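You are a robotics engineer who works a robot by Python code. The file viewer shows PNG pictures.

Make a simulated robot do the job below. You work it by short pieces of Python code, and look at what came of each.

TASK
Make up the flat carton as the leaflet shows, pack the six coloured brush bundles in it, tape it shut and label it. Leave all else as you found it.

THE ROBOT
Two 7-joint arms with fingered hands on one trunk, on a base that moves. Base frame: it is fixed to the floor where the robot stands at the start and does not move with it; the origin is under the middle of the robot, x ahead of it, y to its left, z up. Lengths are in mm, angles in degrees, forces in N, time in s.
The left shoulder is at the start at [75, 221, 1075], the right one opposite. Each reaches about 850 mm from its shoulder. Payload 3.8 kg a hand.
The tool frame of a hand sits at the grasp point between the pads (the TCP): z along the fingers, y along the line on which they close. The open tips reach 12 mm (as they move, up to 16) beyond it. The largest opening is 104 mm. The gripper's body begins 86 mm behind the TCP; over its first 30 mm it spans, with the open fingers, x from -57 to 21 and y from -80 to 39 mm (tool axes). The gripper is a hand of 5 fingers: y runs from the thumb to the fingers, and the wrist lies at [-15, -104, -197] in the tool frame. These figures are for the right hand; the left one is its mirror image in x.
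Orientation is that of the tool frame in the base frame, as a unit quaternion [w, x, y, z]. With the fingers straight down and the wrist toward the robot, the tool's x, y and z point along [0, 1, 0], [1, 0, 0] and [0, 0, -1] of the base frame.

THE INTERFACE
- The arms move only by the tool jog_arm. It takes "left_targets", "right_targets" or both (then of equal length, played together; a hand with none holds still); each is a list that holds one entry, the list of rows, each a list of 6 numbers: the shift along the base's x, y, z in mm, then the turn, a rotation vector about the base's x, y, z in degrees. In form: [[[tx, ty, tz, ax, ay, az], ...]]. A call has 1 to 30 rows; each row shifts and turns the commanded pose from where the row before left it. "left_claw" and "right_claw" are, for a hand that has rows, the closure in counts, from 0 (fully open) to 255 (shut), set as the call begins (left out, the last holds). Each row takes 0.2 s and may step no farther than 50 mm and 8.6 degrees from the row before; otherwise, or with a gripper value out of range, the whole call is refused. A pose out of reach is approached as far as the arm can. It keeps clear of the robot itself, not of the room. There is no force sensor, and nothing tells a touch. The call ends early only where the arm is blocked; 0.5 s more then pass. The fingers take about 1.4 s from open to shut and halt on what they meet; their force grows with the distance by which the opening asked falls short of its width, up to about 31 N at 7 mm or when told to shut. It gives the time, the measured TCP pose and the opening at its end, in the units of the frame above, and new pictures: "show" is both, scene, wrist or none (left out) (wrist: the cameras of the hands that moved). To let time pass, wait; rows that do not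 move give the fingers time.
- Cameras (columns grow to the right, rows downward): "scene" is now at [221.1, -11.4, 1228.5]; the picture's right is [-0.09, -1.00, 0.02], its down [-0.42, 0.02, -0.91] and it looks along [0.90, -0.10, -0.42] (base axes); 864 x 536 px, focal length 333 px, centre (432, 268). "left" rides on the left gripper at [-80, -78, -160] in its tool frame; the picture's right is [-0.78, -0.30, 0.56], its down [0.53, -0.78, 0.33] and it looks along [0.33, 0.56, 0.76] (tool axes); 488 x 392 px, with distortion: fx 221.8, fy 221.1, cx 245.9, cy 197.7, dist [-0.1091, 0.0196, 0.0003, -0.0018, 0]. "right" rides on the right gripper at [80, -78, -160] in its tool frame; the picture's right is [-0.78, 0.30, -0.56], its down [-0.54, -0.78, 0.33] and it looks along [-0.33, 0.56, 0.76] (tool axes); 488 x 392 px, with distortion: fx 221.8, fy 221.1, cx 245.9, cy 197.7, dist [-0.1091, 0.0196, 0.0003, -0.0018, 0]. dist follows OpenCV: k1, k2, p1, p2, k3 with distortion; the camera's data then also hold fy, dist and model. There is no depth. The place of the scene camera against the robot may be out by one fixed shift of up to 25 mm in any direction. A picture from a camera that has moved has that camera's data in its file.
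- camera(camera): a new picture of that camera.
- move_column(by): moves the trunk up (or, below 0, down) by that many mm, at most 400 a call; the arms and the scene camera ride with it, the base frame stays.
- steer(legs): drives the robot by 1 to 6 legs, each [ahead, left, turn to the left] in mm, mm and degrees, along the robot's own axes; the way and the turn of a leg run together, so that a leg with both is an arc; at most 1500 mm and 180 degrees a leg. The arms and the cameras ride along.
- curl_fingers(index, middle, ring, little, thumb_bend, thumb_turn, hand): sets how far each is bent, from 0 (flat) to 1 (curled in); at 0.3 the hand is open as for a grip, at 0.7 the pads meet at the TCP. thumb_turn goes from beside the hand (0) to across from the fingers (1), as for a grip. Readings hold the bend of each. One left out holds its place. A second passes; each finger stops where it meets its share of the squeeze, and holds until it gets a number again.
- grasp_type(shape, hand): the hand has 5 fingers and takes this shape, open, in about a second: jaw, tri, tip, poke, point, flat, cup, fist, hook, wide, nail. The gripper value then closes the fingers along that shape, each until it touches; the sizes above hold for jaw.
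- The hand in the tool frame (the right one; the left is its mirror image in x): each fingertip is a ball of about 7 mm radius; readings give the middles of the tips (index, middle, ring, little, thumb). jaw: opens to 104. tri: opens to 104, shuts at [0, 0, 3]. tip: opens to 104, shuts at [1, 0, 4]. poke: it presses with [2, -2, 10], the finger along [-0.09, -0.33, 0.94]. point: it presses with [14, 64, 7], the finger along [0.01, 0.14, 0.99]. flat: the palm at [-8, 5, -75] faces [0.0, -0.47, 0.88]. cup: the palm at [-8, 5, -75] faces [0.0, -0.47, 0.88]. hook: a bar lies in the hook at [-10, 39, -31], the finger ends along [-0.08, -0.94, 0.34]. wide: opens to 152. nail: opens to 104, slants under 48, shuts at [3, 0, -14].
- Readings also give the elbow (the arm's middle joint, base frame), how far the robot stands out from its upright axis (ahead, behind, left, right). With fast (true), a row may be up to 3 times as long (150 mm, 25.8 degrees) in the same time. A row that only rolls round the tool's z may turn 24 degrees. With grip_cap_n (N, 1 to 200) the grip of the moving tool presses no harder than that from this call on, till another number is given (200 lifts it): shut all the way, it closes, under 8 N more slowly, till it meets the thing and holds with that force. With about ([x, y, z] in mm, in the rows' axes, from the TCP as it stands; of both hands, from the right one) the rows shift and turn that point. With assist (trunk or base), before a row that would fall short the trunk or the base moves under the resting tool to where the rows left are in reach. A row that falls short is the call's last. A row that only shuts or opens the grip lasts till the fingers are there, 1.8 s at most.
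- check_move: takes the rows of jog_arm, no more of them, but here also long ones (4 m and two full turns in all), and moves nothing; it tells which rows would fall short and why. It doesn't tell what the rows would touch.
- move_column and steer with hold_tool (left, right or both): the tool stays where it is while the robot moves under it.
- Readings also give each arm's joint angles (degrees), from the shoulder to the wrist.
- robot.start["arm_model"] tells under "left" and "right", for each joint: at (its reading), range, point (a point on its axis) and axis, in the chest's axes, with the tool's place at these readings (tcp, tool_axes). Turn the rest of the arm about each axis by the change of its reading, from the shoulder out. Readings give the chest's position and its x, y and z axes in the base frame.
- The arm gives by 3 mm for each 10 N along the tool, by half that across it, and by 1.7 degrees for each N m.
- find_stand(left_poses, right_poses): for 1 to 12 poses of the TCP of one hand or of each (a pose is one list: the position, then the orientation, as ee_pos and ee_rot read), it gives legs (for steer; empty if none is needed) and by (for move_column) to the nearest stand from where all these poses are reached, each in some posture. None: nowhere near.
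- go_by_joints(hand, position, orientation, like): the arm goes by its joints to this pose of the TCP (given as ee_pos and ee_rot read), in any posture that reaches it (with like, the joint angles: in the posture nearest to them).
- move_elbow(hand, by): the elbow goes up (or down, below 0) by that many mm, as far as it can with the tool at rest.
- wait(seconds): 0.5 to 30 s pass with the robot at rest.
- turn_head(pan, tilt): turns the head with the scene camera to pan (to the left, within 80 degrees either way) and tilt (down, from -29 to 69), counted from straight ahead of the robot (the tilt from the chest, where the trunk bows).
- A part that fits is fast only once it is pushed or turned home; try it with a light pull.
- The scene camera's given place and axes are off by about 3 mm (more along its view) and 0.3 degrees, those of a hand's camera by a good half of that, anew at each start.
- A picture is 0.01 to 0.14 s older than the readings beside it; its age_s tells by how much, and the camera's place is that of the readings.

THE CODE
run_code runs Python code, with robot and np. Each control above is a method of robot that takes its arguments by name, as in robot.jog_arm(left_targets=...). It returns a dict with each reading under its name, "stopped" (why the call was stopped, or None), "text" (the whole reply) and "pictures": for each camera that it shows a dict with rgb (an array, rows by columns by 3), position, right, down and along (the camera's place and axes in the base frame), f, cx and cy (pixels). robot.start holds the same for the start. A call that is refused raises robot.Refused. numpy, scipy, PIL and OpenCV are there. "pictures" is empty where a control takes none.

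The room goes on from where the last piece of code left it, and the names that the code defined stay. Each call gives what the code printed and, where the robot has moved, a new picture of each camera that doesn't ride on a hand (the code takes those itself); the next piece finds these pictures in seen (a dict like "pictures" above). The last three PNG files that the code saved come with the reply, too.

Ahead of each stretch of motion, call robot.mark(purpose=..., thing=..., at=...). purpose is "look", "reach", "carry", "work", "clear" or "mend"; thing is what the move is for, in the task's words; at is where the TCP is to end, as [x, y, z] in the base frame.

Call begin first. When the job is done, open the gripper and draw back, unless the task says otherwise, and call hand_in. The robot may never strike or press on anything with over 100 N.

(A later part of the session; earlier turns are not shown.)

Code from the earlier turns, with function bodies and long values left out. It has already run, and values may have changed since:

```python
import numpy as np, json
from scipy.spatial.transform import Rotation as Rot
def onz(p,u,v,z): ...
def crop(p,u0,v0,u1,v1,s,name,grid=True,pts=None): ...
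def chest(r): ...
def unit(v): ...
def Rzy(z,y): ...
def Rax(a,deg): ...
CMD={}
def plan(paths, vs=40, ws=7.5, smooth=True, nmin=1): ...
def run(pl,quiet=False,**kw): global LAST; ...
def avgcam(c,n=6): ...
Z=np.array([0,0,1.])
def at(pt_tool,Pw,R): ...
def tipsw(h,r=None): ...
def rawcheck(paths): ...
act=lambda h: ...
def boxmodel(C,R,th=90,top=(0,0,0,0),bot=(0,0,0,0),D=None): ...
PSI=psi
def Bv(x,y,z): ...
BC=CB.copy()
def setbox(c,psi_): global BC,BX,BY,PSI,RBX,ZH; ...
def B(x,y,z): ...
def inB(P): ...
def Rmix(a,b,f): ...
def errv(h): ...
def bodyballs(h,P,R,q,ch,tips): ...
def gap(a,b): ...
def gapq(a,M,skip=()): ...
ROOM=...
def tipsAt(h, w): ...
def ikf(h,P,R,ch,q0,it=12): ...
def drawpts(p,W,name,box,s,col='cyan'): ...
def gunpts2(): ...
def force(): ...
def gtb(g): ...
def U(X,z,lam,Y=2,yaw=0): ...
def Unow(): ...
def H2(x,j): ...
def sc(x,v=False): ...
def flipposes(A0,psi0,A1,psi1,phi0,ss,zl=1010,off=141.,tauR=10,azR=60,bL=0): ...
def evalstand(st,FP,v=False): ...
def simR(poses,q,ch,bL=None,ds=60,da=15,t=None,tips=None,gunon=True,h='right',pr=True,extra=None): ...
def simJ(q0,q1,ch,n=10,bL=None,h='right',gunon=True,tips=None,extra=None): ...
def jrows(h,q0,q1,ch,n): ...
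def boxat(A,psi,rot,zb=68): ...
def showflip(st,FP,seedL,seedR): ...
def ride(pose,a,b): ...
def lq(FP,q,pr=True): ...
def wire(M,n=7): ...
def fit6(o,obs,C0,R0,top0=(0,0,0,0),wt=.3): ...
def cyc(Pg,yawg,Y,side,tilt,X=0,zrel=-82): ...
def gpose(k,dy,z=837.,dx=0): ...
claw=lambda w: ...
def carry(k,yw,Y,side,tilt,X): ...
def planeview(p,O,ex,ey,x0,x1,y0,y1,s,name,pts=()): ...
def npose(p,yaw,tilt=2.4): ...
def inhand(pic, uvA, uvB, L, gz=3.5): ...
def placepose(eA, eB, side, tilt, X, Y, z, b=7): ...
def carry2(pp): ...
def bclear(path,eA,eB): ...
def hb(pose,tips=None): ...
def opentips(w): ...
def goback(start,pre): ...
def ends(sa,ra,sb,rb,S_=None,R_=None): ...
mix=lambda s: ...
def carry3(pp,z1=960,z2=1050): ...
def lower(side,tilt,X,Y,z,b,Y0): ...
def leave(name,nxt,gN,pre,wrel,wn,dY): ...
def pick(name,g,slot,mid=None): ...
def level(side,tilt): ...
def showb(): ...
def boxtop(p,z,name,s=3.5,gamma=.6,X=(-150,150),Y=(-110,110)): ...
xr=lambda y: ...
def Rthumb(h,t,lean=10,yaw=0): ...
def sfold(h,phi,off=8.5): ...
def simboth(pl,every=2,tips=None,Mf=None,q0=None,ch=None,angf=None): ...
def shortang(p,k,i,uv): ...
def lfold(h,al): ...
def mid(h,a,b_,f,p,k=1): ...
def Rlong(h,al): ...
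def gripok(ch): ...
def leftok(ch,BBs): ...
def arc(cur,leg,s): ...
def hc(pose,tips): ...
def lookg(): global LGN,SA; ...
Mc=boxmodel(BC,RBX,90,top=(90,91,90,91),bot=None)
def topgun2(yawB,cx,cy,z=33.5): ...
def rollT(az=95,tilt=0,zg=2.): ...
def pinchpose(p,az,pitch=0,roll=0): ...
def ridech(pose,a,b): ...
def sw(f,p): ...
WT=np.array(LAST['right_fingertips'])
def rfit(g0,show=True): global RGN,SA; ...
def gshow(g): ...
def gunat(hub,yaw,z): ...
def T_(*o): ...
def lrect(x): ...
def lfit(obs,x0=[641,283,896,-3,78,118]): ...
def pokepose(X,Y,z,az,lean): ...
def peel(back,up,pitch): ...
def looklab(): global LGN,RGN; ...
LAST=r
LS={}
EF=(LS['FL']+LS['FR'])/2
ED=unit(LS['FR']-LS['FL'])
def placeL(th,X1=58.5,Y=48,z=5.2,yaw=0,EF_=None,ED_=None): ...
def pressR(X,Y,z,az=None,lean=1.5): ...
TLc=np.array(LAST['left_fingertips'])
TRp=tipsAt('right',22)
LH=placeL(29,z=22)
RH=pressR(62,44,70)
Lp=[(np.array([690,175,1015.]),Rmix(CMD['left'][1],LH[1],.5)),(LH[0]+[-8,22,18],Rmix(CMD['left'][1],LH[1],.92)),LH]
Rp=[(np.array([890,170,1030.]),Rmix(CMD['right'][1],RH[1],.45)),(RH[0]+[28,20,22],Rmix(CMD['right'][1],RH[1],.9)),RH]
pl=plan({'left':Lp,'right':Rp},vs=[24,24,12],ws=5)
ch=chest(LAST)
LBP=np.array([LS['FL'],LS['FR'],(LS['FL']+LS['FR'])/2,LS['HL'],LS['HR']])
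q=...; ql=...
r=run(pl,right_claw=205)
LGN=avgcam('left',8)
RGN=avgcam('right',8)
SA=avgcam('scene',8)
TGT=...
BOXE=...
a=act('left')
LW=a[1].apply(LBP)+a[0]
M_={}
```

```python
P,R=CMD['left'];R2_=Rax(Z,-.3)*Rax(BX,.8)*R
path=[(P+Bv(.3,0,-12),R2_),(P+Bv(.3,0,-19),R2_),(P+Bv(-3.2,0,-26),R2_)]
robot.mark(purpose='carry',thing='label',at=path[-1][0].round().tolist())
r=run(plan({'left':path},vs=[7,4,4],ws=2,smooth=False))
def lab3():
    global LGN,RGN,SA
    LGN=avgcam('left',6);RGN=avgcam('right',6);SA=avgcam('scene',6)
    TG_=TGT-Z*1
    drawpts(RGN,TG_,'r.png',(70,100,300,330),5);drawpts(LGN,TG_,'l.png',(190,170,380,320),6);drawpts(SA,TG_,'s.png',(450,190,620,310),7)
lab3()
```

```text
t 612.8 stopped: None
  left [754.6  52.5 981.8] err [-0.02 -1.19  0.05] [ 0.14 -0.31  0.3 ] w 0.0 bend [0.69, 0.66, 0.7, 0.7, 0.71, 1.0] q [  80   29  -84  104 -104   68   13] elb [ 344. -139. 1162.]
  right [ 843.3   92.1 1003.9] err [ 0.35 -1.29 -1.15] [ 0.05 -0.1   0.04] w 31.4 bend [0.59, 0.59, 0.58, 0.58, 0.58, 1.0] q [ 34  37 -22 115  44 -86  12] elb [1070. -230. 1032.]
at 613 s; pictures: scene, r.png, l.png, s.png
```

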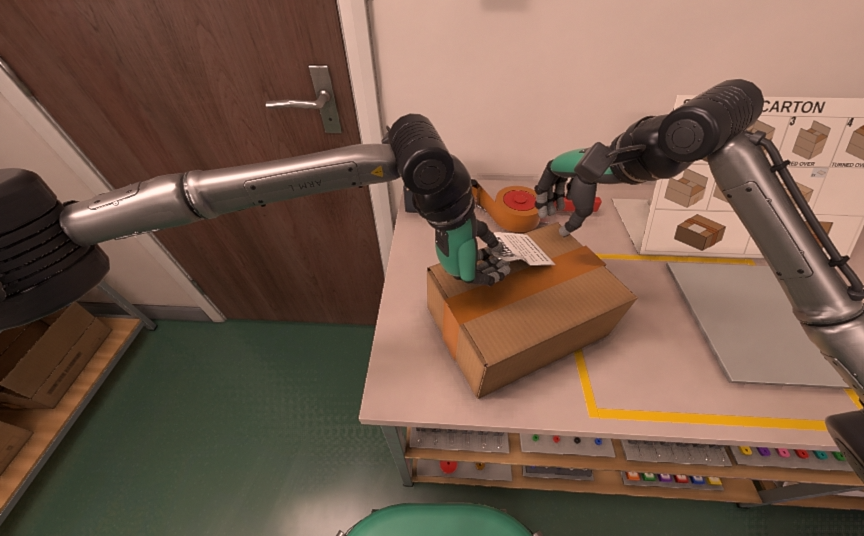

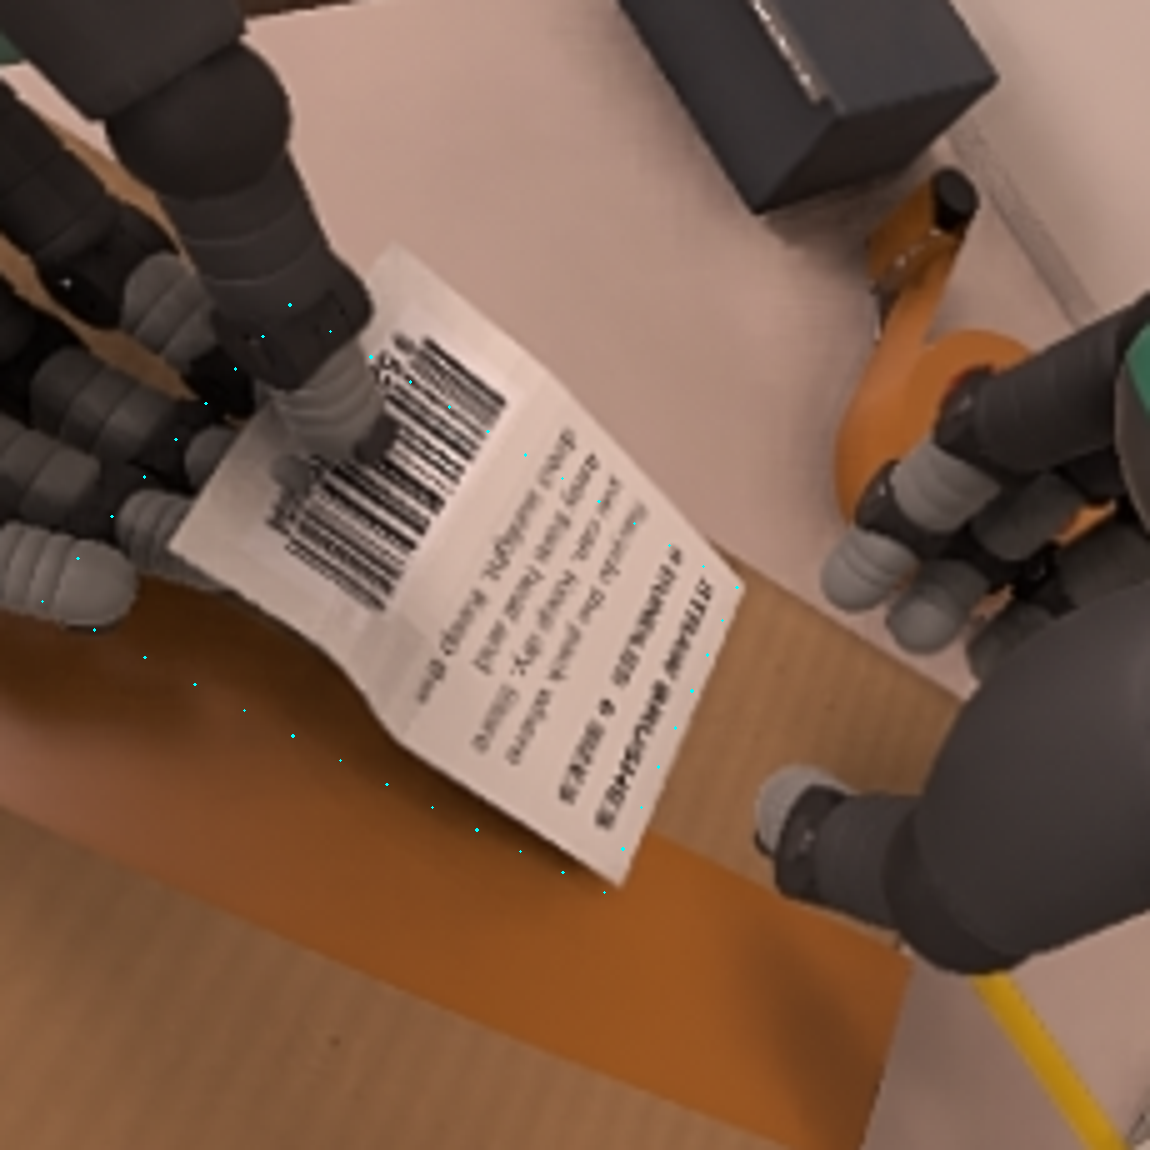

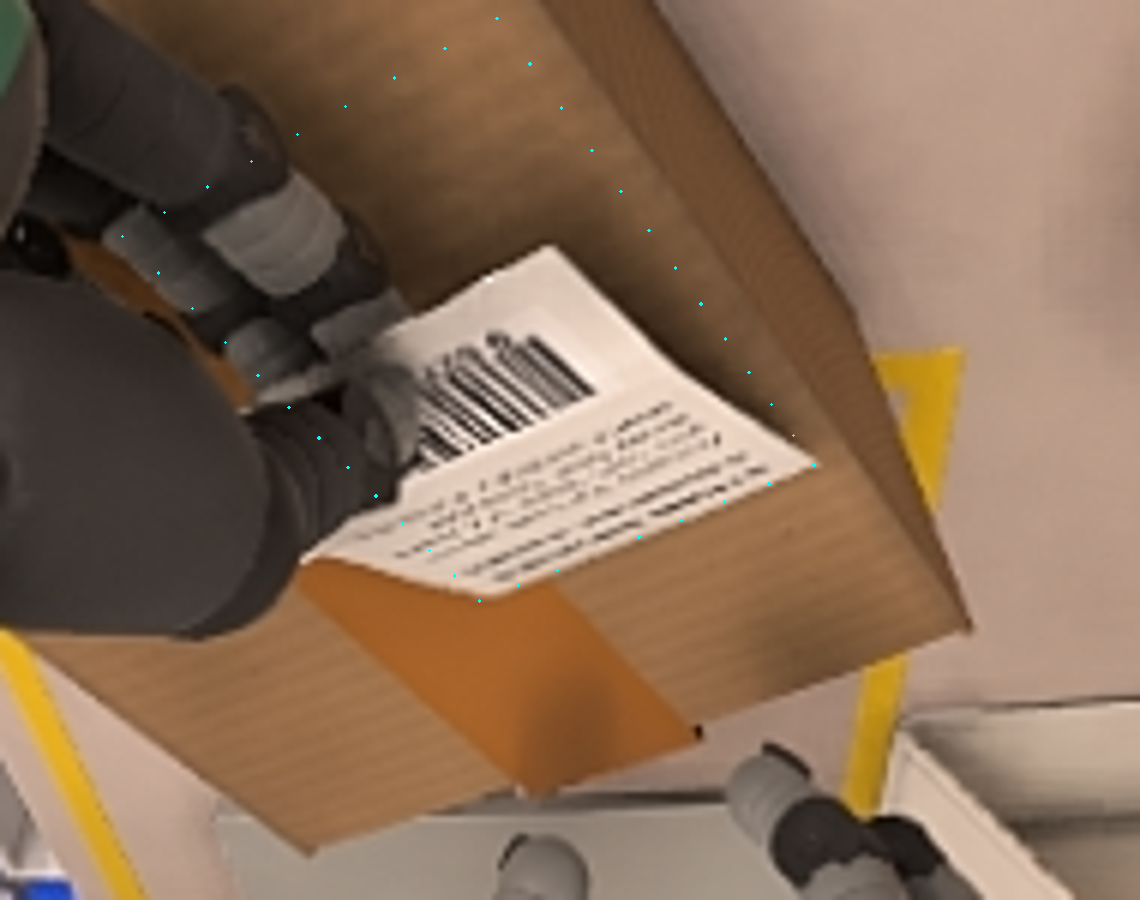

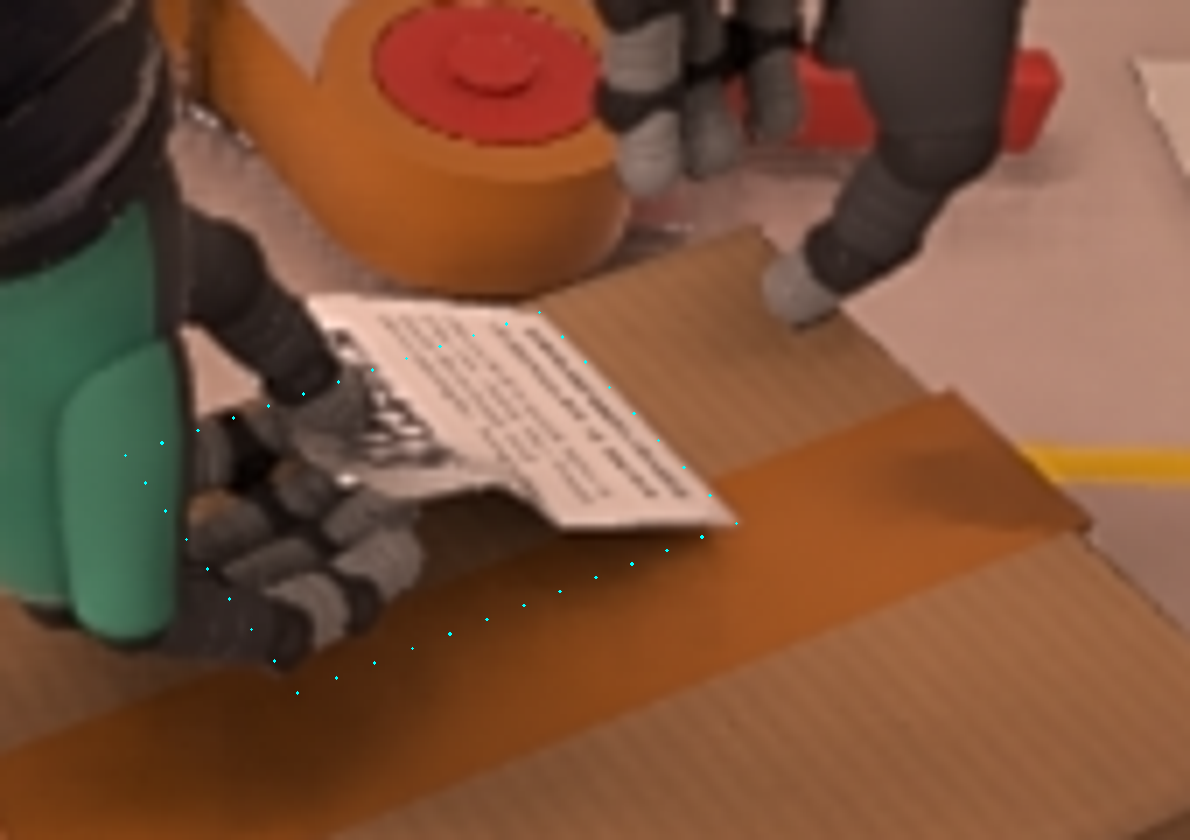

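```python
ev=errv('right');P,R=CMD['left']
def pR(X,Y,z): p=pressR(X,Y,z);return p[0]-ev*[1,1,0],p[1]
pl=plan({'right':[pR(43,48,30),pR(41,48.5,19),pR(41,48.5,8.5)],'left':[(P,R),(P,R),(P-Z*4,R)]},vs=[14,7,3.5],ws=3,smooth=False)
bl=bodyballs('left',*act('left'),LAST['left_joint angles'],chest(LAST),TLc);print([gap(hb(p,TRp),bl)[0] for p in pl['right']]);print(rawcheck(pl))
robot.mark(purpose='work',thing='label (press it on)',at=pl['right'][-1][0].round().tolist())
e0=ev.copy();er0=act('right')[1]*CMD['right'][1].inv()
r=run(pl);force();print(inB(tipsw('right')).round(1).tolist())
lab3()
```

```text
[67, 58, 51, 48, 47, 47, 47, 47]
every row is in reach
t 614.8 stopped: None
  left [752.1  51.5 977. ] err [-2.52 -2.19 -0.75] [ 0.14 -0.31  0.3 ] w 0.0 bend [0.69, 0.66, 0.7, 0.7, 0.71, 1.0] q [  79   29  -84  103 -104   67   12] elb [ 345. -139. 1159.]
  right [820.4  86.6 946.7] err [-1.36 -2.84  3.15] [ 0.05 -0.1   0.04] w 31.6 bend [0.59, 0.58, 0.58, 0.58, 0.58, 1.0] q [ 29  35 -26 114  38 -79  13] elb [1061. -251. 1014.]
 give: lin(B) [-2.2 -0.6  4.3] rot(B) [0. 0. 0.] -> Nm [0. 0. 0.]
[[33.4, 70.1, 11.8], [50.1, 70.0, 12.0], [66.6, 71.1, 15.8], [80.0, 72.0, 27.6], [38.4, 25.7, 12.3]]
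at 615 s; pictures: scene, r.png, l.png, s.png
```

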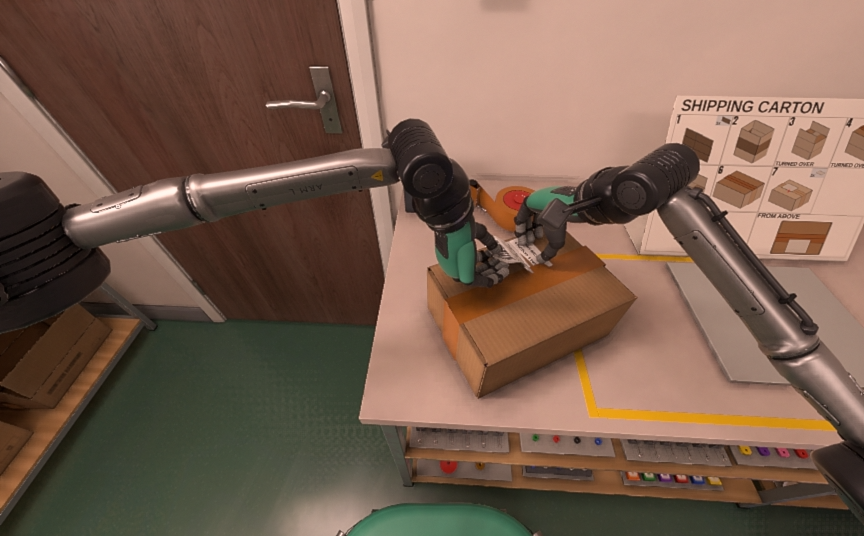

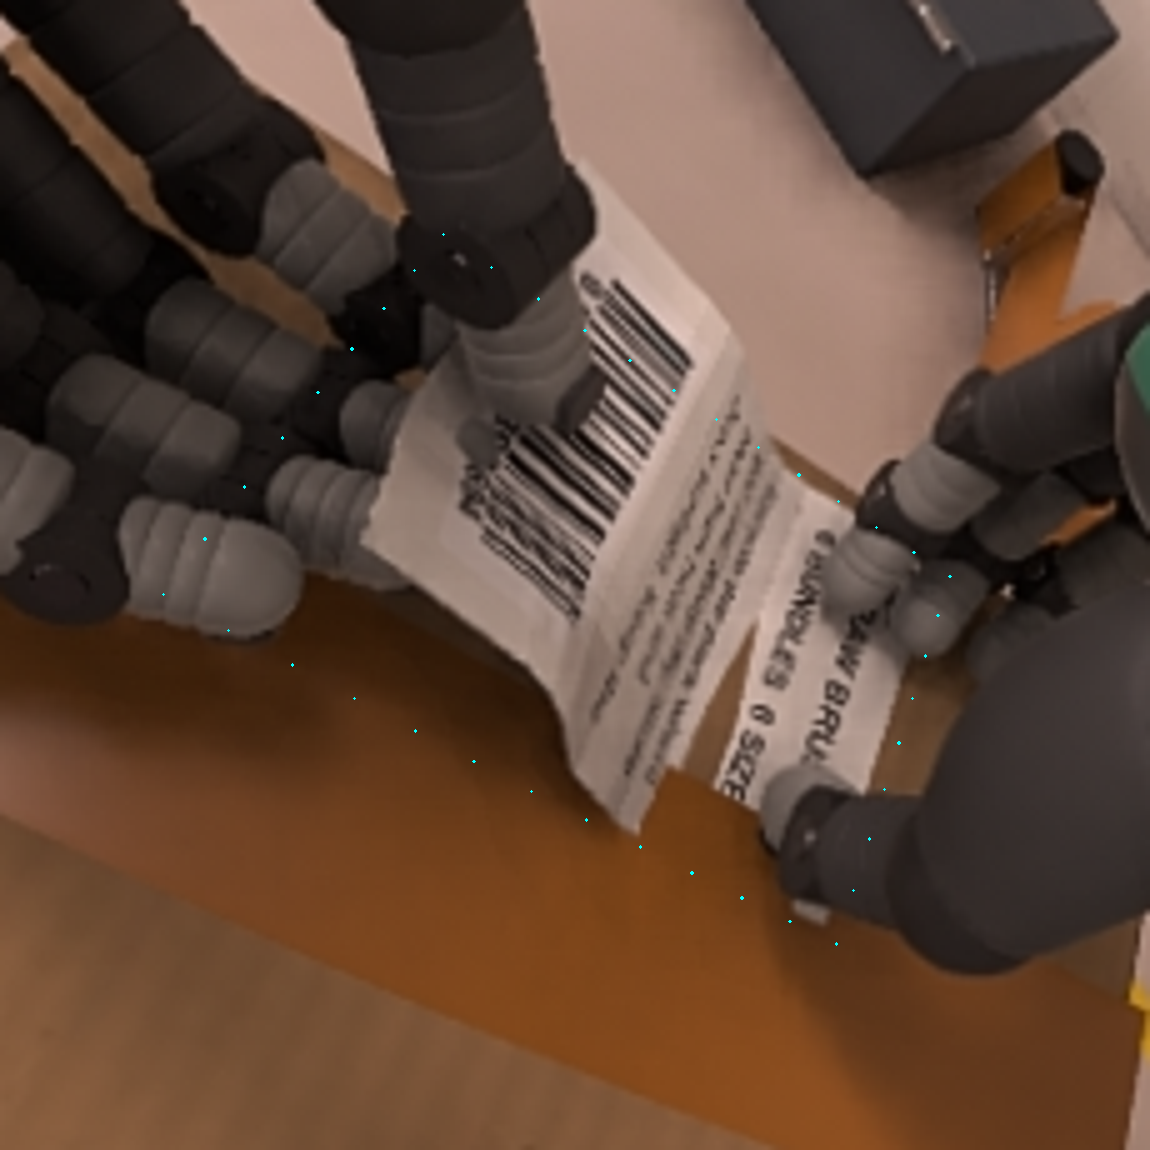

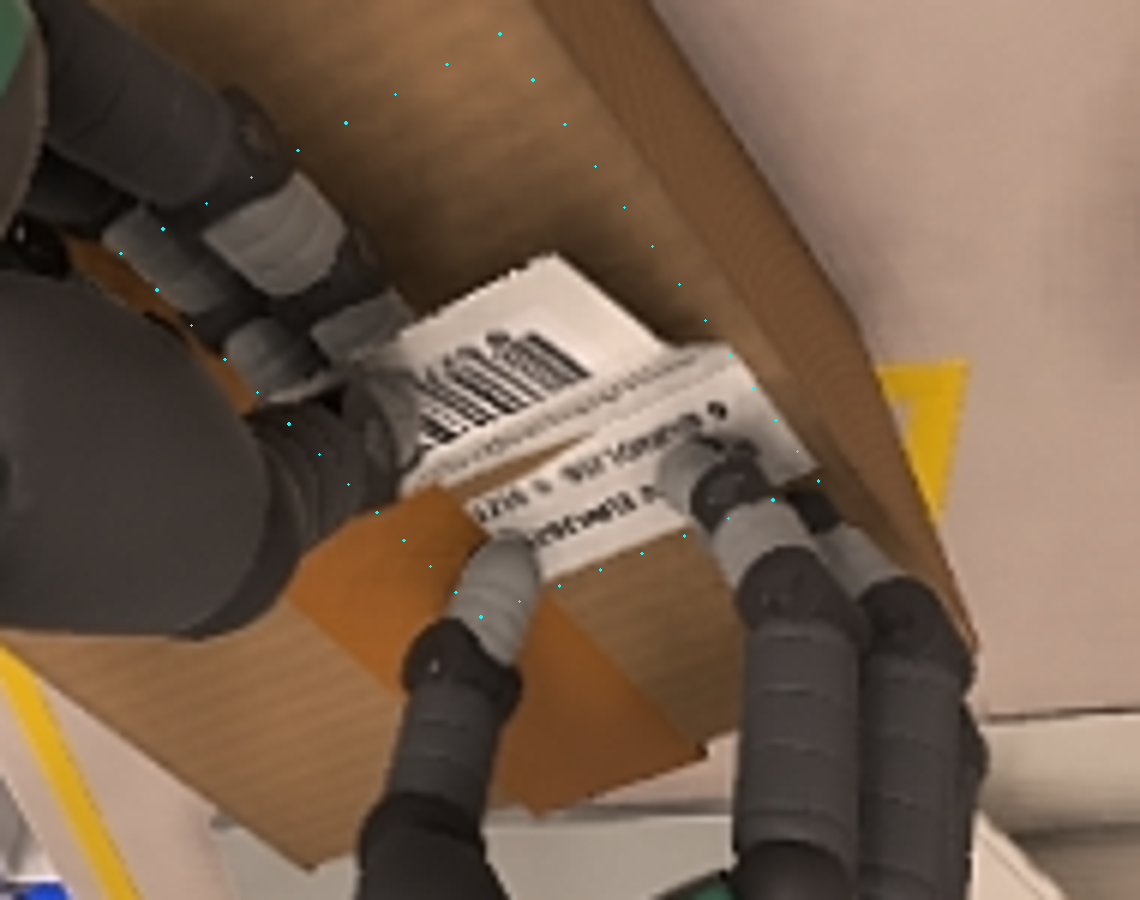

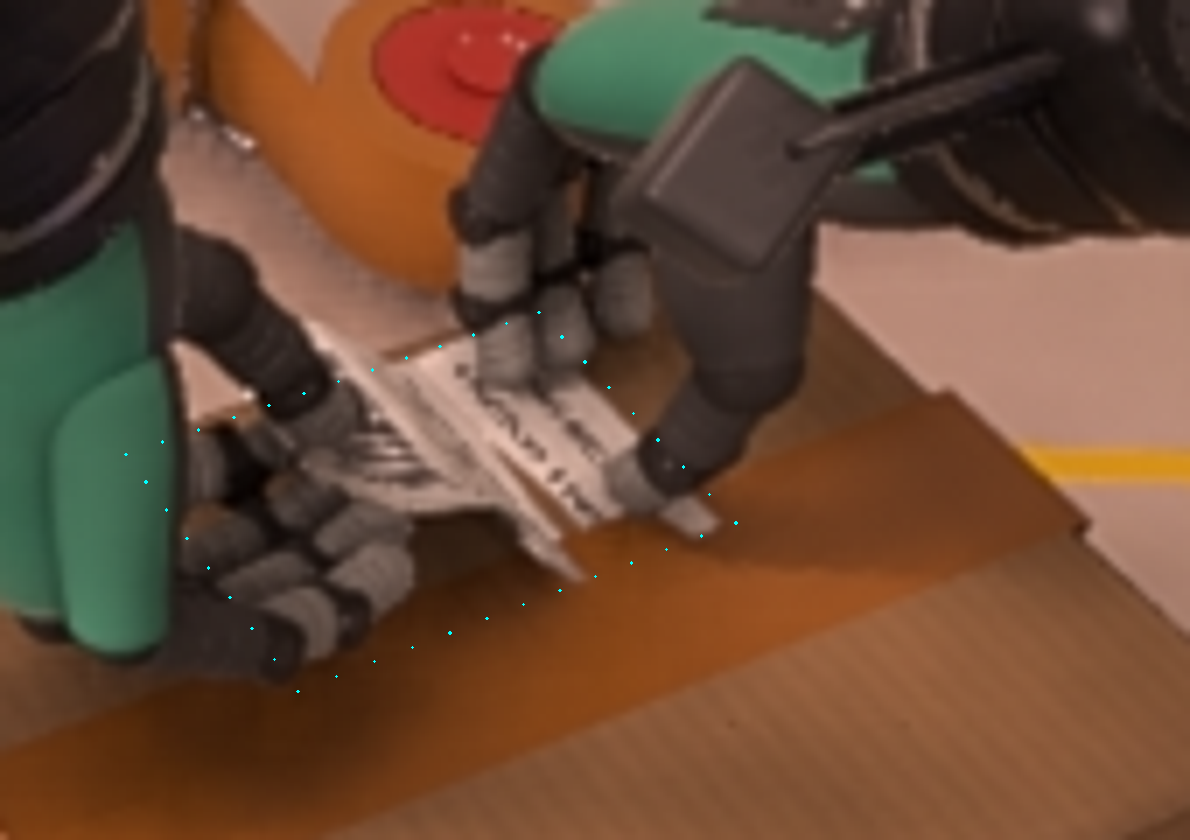

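```python
P,R=CMD['left']
path=[(P+Bv(0,0,1),R),(P+Bv(0,0,2.5),R)]
pl_=path+plan({'left':[(P+Bv(-14,0,5),R),(P+Bv(-45,0,9),R),(P+Bv(-85,6,30),R)]},vs=[6,11,18])['left']
ql=LAST['left_joint angles'];ch=chest(LAST);print([gapq(bodyballs('left',*p,ql,ch,tipsAt('left',15)),Mc,skip=('fore','upper'))[0] for p in pl_])
robot.mark(purpose='clear',thing='label',at=pl_[-1][0].round().tolist())
r=run({'left':pl_},left_claw=213);force()
lab3()
```

```text
[7, 9, 8, 10, 12, 13, 14, 18, 26, 41]
t 617.4 stopped: None
  left [ 673.5   21.  1008.4] err [-2.2  -0.55  0.65] [ 0.14 -0.31  0.3 ] w 18.0 bend [0.64, 0.64, 0.63, 0.63, 0.63, 1.0] q [ 80  46 -80 118 -99  70  10] elb [ 275. -184. 1177.]
  right [820.9  87.9 947.6] err [-0.86 -1.54  4.05] [ 0.03  0.01 -0.07] w 31.3 bend [0.59, 0.58, 0.58, 0.58, 0.58, 1.0] q [ 29  35 -26 114  38 -79  13] elb [1062. -250. 1013.]
 give: lin(B) [-1.2  0.3  5.2] rot(B) [ 0.03  0.11 -0.11] -> Nm [ 0.02  0.07 -0.06]
at 617 s; pictures: scene, r.png, l.png, s.png
```

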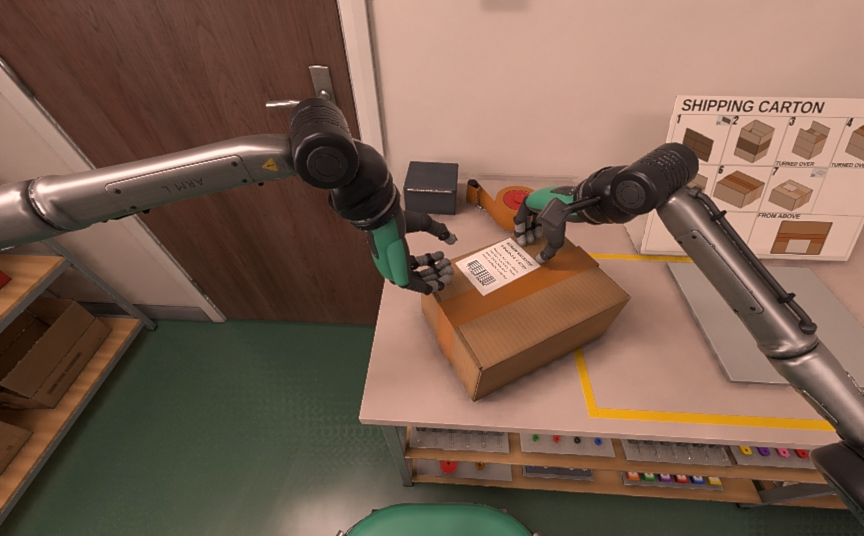

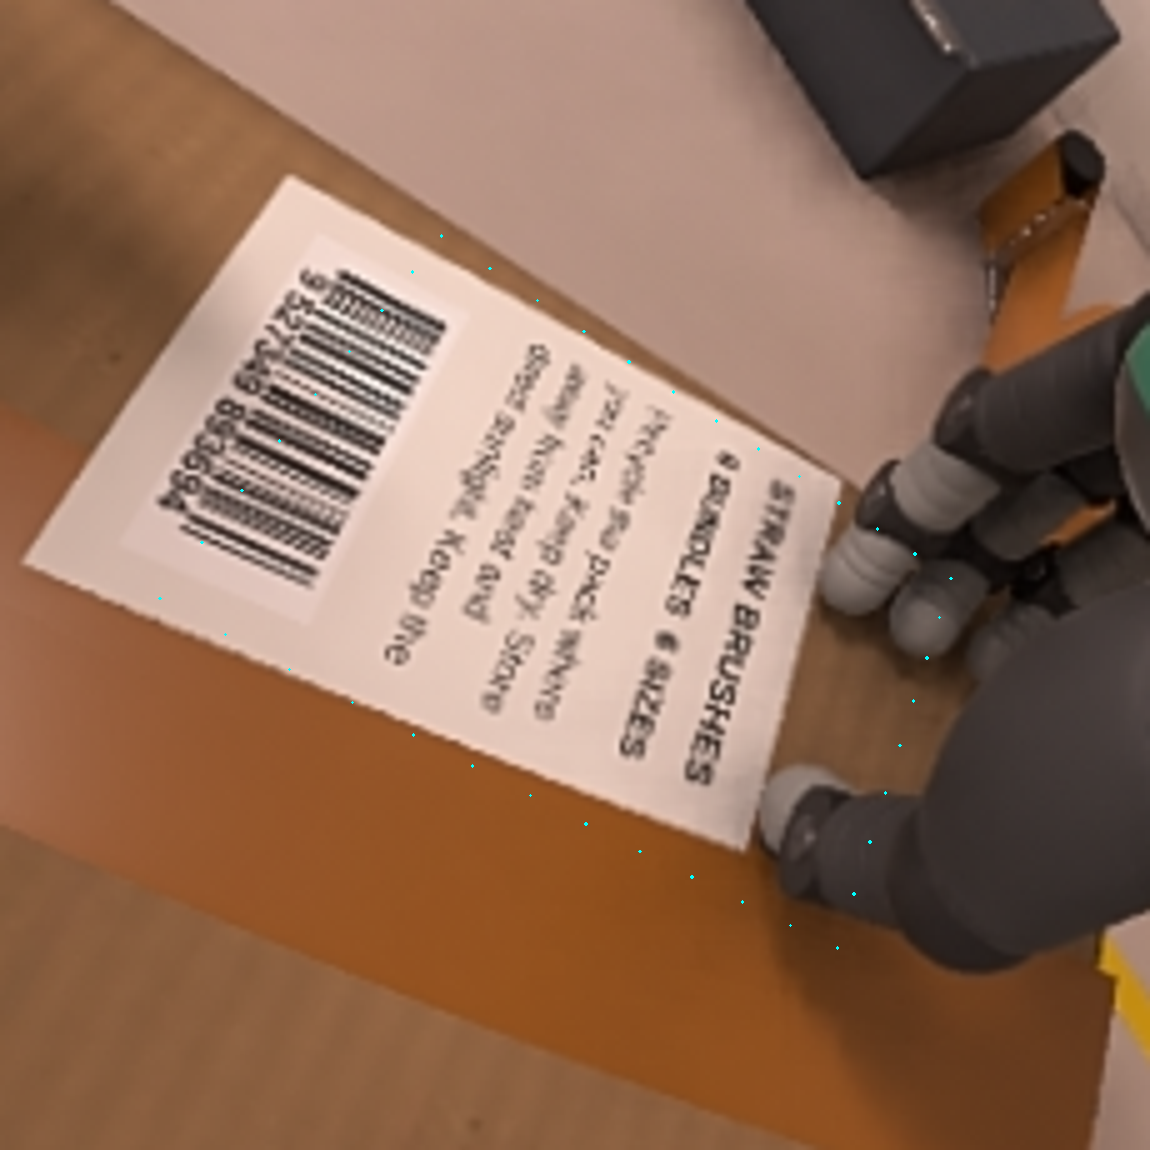

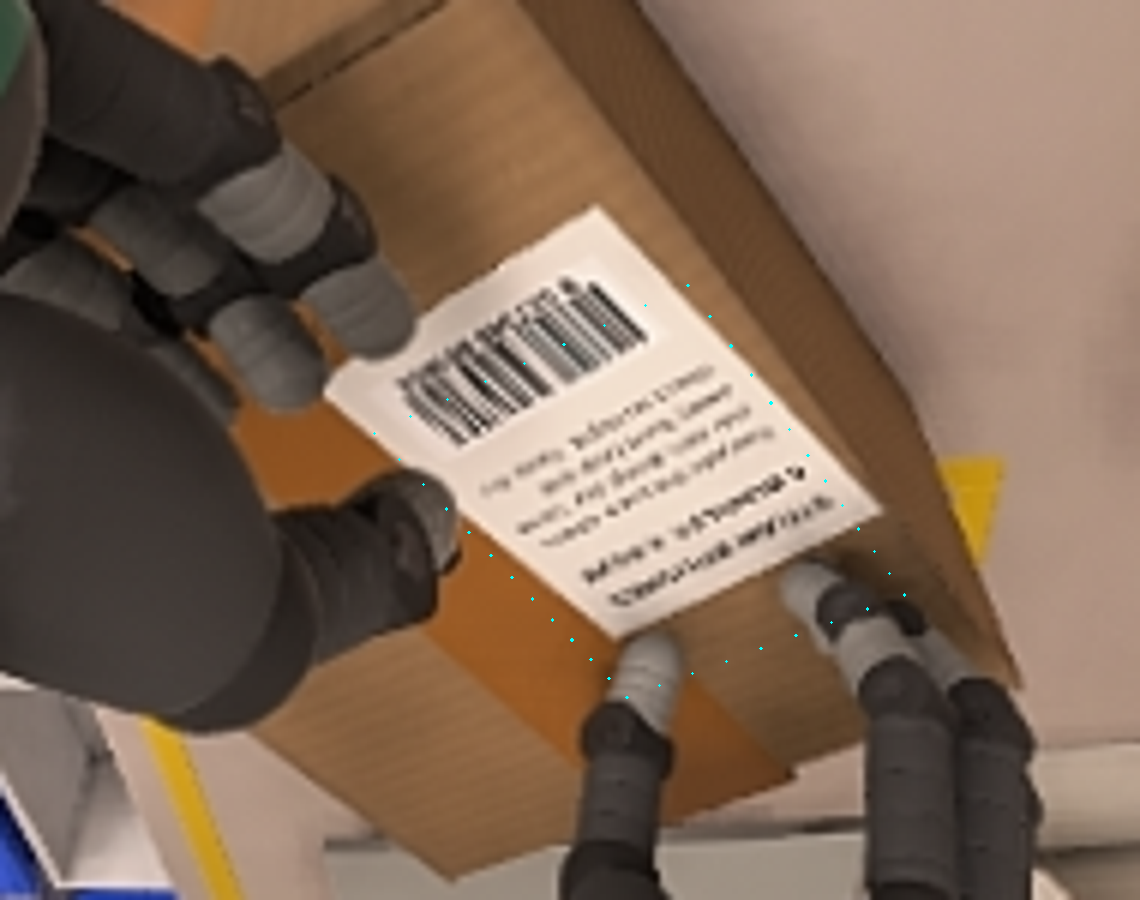

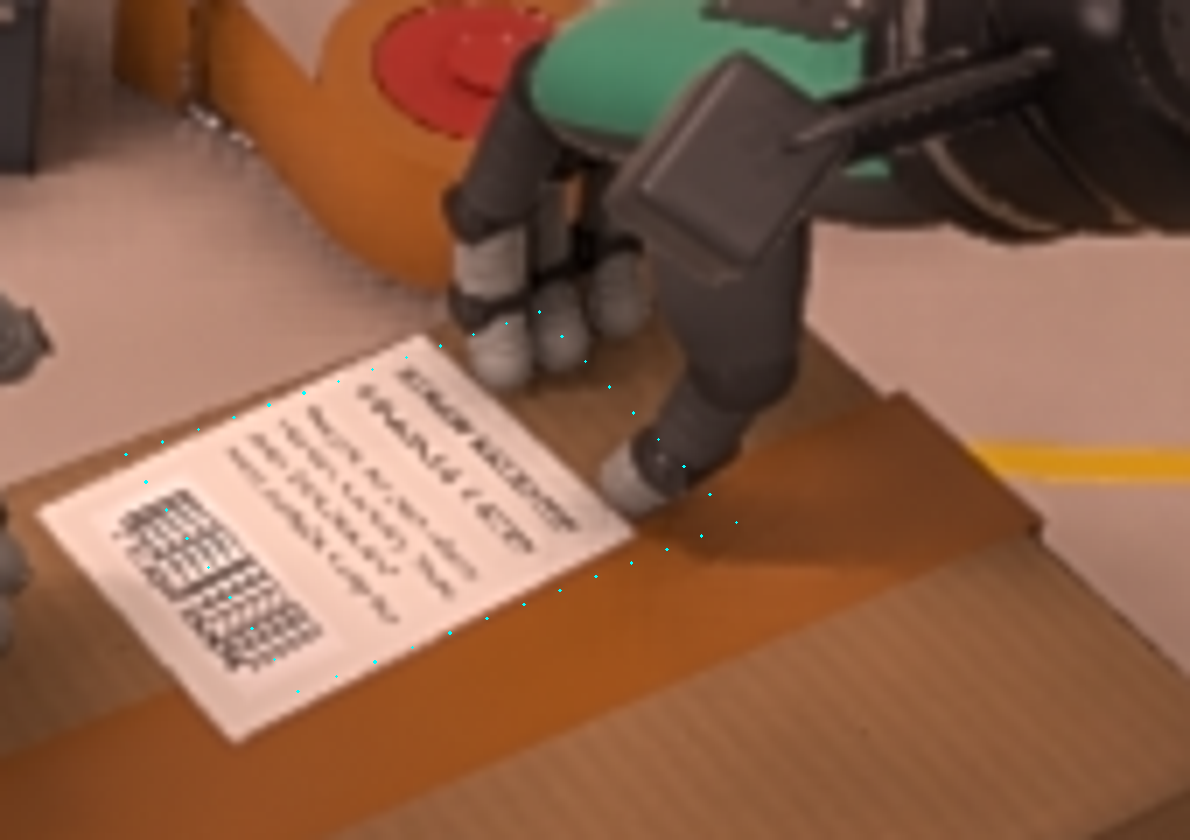

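```python
SA=avgcam('scene',12);LGN=avgcam('left',8);RGN=avgcam('right',8)
crop(SA,410,215,640,405,5.5,'s.png');crop(RGN,60,95,260,290,6,'r.png');crop(LGN,215,130,375,330,5.5,'l.png')
```

```text
at 617 s; pictures: s.png, r.png, l.png
```

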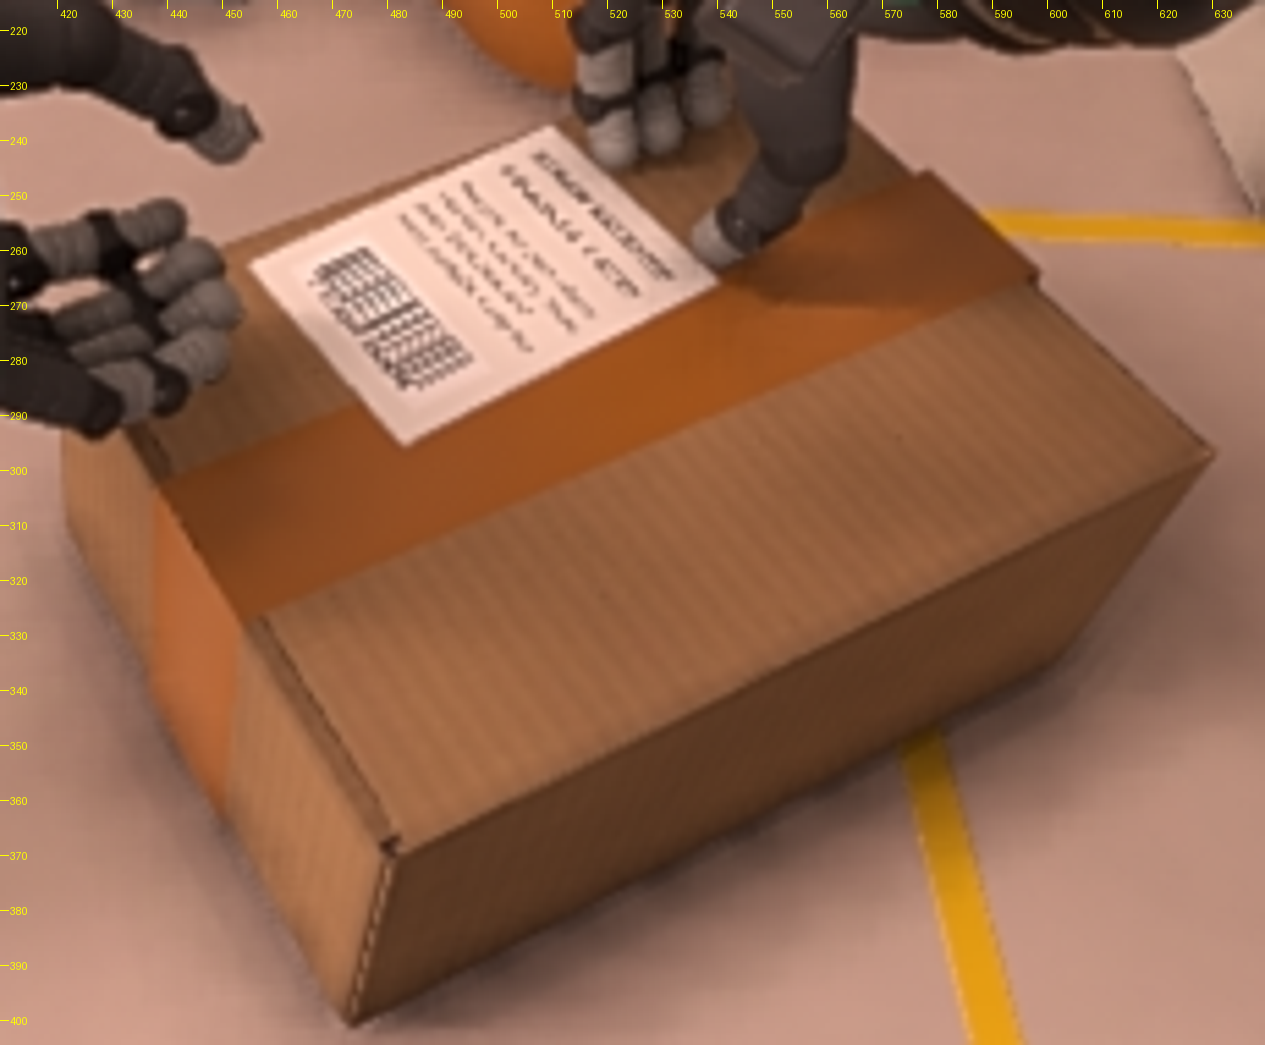

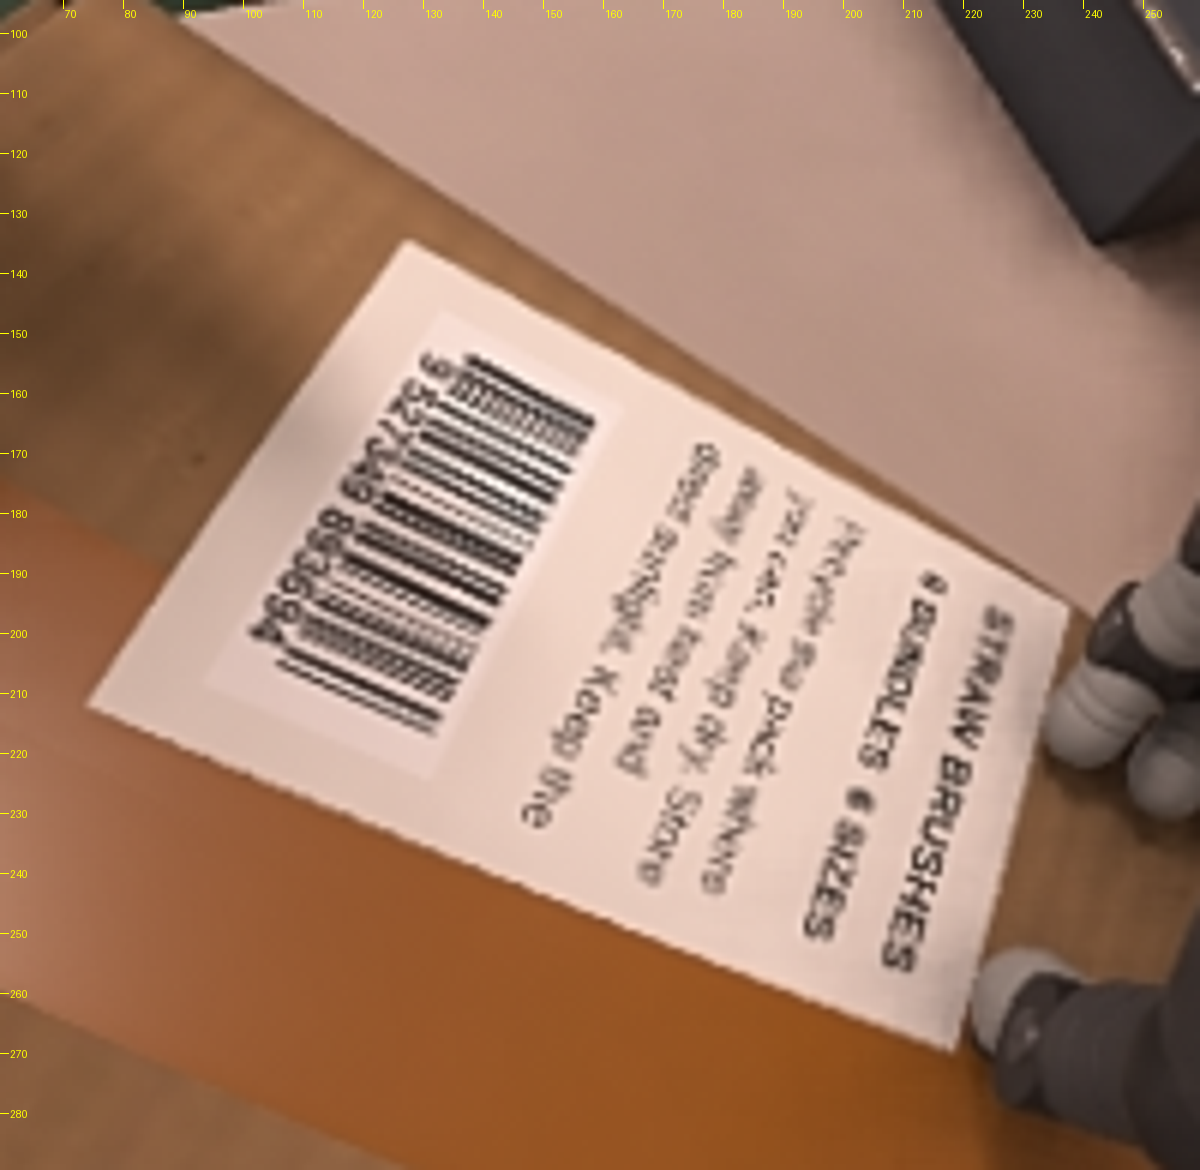

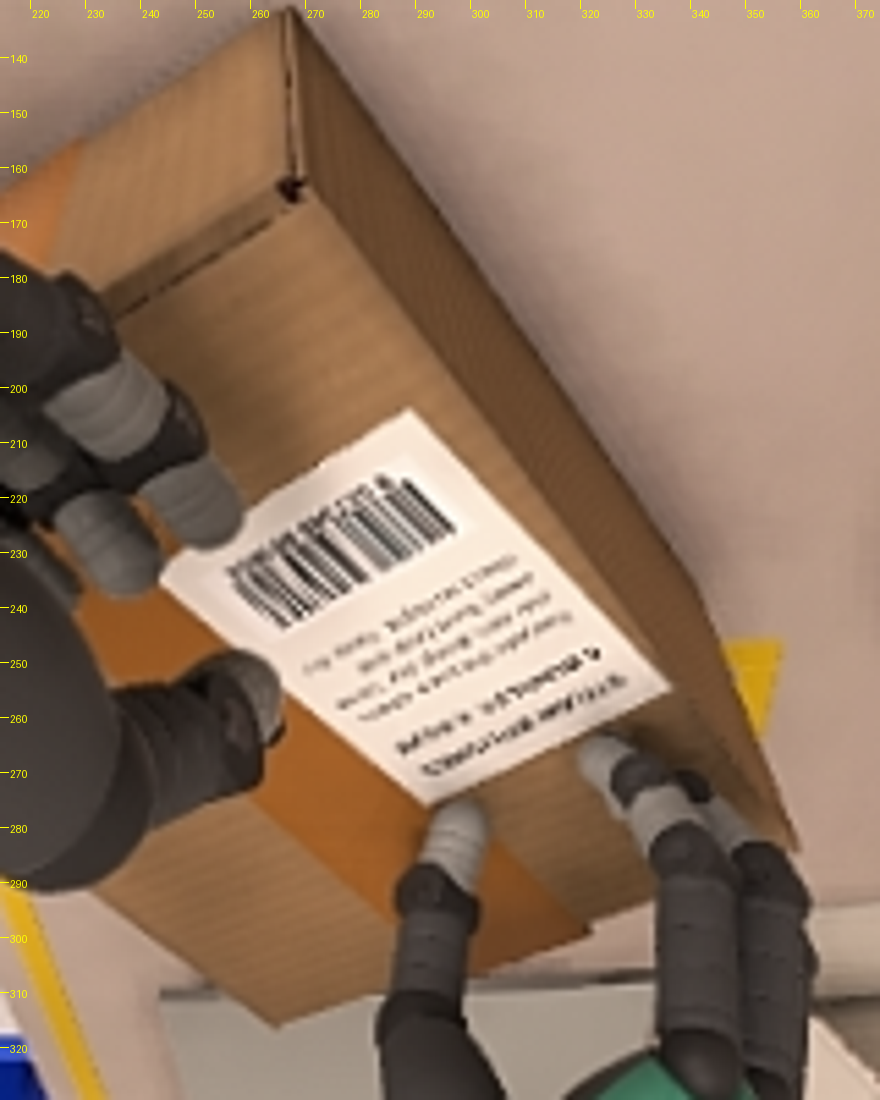

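```python
zt=ZH+4.0
def on(p,u,v,z=None): return onz(p,u-.5,v-.5,zt if z is None else z)
NRb,NLb=on(SA,630.5,296.8),on(SA,482.3,370);tp_=[on(SA,*uv) for uv in[(578.5,245),(598.8,264),(453.5,327.5),(438.5,303)]]
psi_=np.degrees(np.arctan2(*((tp_[0]+tp_[1]-tp_[2]-tp_[3])/2)[1::-1]));print('yaw',psi_,np.degrees(np.arctan2(*(NRb-NLb)[1::-1])));cen=np.mean(tp_,0);print('centre shift',inB(cen))
OLD2=(BC.copy(),PSI);setbox([cen[0],cen[1],BC[2]],psi_);Mc=boxmodel(BC,RBX,90,top=(90,91,90,91),bot=None)
print('tape',inB(np.array(tp_)).round(1).tolist(),'near corners',inB(np.array([NRb,NLb])).round(1).tolist())
LBL={'scene':(SA,[(454.7,262.2),(483.3,295.8),(540.8,265.5),(510,237.3)]),'right':(RGN,[(127.2,134.2),(73.8,212),(218.7,269.8),(238,195.8)]),'left':(LGN,[(289,203.8),(243.3,235),(292.3,276.3),(337,254.7)])}
for k,(p,uvs) in LBL.items():
    Q=inB(np.array([on(p,*uv,zt+.5) for uv in uvs]))[:,:2];d=(Q[2]+Q[3]-Q[0]-Q[1])/2;print(k,Q.round(1).tolist(),'centre',Q.mean(0).round(1),'yaw %.1f'%np.degrees(np.arctan2(d[1],d[0])))
for i in range(4):
    X,rr=T_(*[(p,*uvs[i]) for p,uvs in LBL.values()]);print(inB(X)[0].round(1),rr)
print('far edge: right cam',inB(np.array([on(RGN,*uv) for uv in[(88,97.5),(160,145),(240,196)]])).round(1).tolist(),'left cam',inB(np.array([on(LGN,*uv) for uv in[(271.5,165),(310,216),(360,284.5)]])).round(1).tolist())
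print(inB(tipsw('right')).round(1).tolist())
```

```text
yaw 27.963505362519857 27.79283496103517
centre shift [[-10.11   1.05   4.  ]]
tape [[133.7, 23.8, 4.0], [132.7, -23.8, 4.0], [-133.3, -22.9, 4.0], [-133.1, 22.9, 4.0]] near corners [[126.8, -93.5, 4.0], [-130.4, -92.8, 4.0]]
scene [[-73.4, 82.2], [-67.9, 4.6], [46.6, 14.8], [40.3, 90.5]] centre [-13.6  48. ] yaw 4.6
right [[-71.6, 80.7], [-65.2, 5.7], [46.3, 14.6], [40.3, 89.0]] centre [-12.6  47.5] yaw 4.4
left [[-74.5, 82.3], [-65.9, 8.2], [44.0, 16.7], [37.8, 91.8]] centre [-14.6  49.7] yaw 4.6
[-72.8  82.3   2.9] [1.0, 0.8, 0.8]
[-65.6   6.5   2. ] [1.0, 0.3, 1.3]
[47.2 15.3  2.7] [0.7, 0.2, 0.6]
[41.3 91.3  2.2] [0.8, 0.5, 0.5]
far edge: right cam [[-113.7, 91.0, 4.0], [-45.7, 90.0, 4.0], [42.6, 90.6, 4.0]] left cam [[-127.0, 93.4, 4.0], [-44.2, 93.4, 4.0], [125.5, 93.4, 4.0]]
[[46.7, 68.6, 12.7], [63.4, 67.9, 12.8], [79.9, 68.5, 16.7], [93.4, 68.9, 28.4], [50.3, 23.0, 12.4]]
at 617 s; pictures: none, as the robot has not moved
```

```python
evf=np.array([0.2,-1.4,0])
def pR(X,Y,z,yaw=0): p=pressR(X,Y,z,PSI+90+yaw);return p[0]-evf,p[1]
P,R=CMD['right'];LC=np.array([-13.5,48.0])
path=[(P+Z*15,R),pR(20,47.5,28,2),pR(LC[0]-2,LC[1],21,4.5),pR(LC[0]-2,LC[1],13.2,4.5)]
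pl=plan({'right':path},vs=[8,16,14,3],ws=3)
bl=bodyballs('left',*act('left'),LAST['left_joint angles'],chest(LAST),None);print(min(gap(hb(p,TRp),bl) for p in pl['right']),rawcheck(pl))
robot.mark(purpose='mend',thing='label',at=pR(-2,48,13.2)[0].round().tolist())
r=run(pl);print(inB(tipsw('right')).round(1).tolist())
TGT=np.array([B(x,y,5) for x in np.linspace(-58.5,58.5,13) for y in(9.4,86.6)]+[B(x,y,5) for x in(-58.5,58.5) for y in np.linspace(9.4,86.6,9)])
def lab4():
    global LGN,RGN,SA
    LGN=avgcam('left',6);RGN=avgcam('right',6);SA=avgcam('scene',6)
    TG_=TGT-Z*1
    drawpts(RGN,TG_,'r.png',(110,120,340,350),5);drawpts(LGN,TG_,'l.png',(215,160,375,330),6);drawpts(SA,TG_,'s.png',(440,200,610,320),7)
lab4()
```

```text
(54, 'f0', 'th') every row is in reach

t 619.7 stopped: None
  left [ 673.5   21.1 1008.2] err [-2.2  -0.45  0.45] [ 0.05 -0.26  0.27] w 18.0 bend [0.64, 0.64, 0.63, 0.63, 0.63, 1.0] q [ 80  46 -80 118 -99  70  10] elb [ 275. -184. 1177.]
  right [760.9  60.6 947. ] err [ 0.08  1.05 -1.25] [ 0.02 -0.31 -0.06] w 30.5 bend [0.59, 0.58, 0.58, 0.58, 0.59, 1.0] q [ 31  30 -32 117  35 -81  14] elb [1041. -240. 1005.]
[[-21.5, 71.9, 12.0], [-4.9, 73.1, 12.2], [11.5, 75.5, 16.1], [24.8, 77.5, 27.9], [-12.9, 27.0, 11.9]]
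at 620 s; pictures: scene, r.png, l.png, s.png
```

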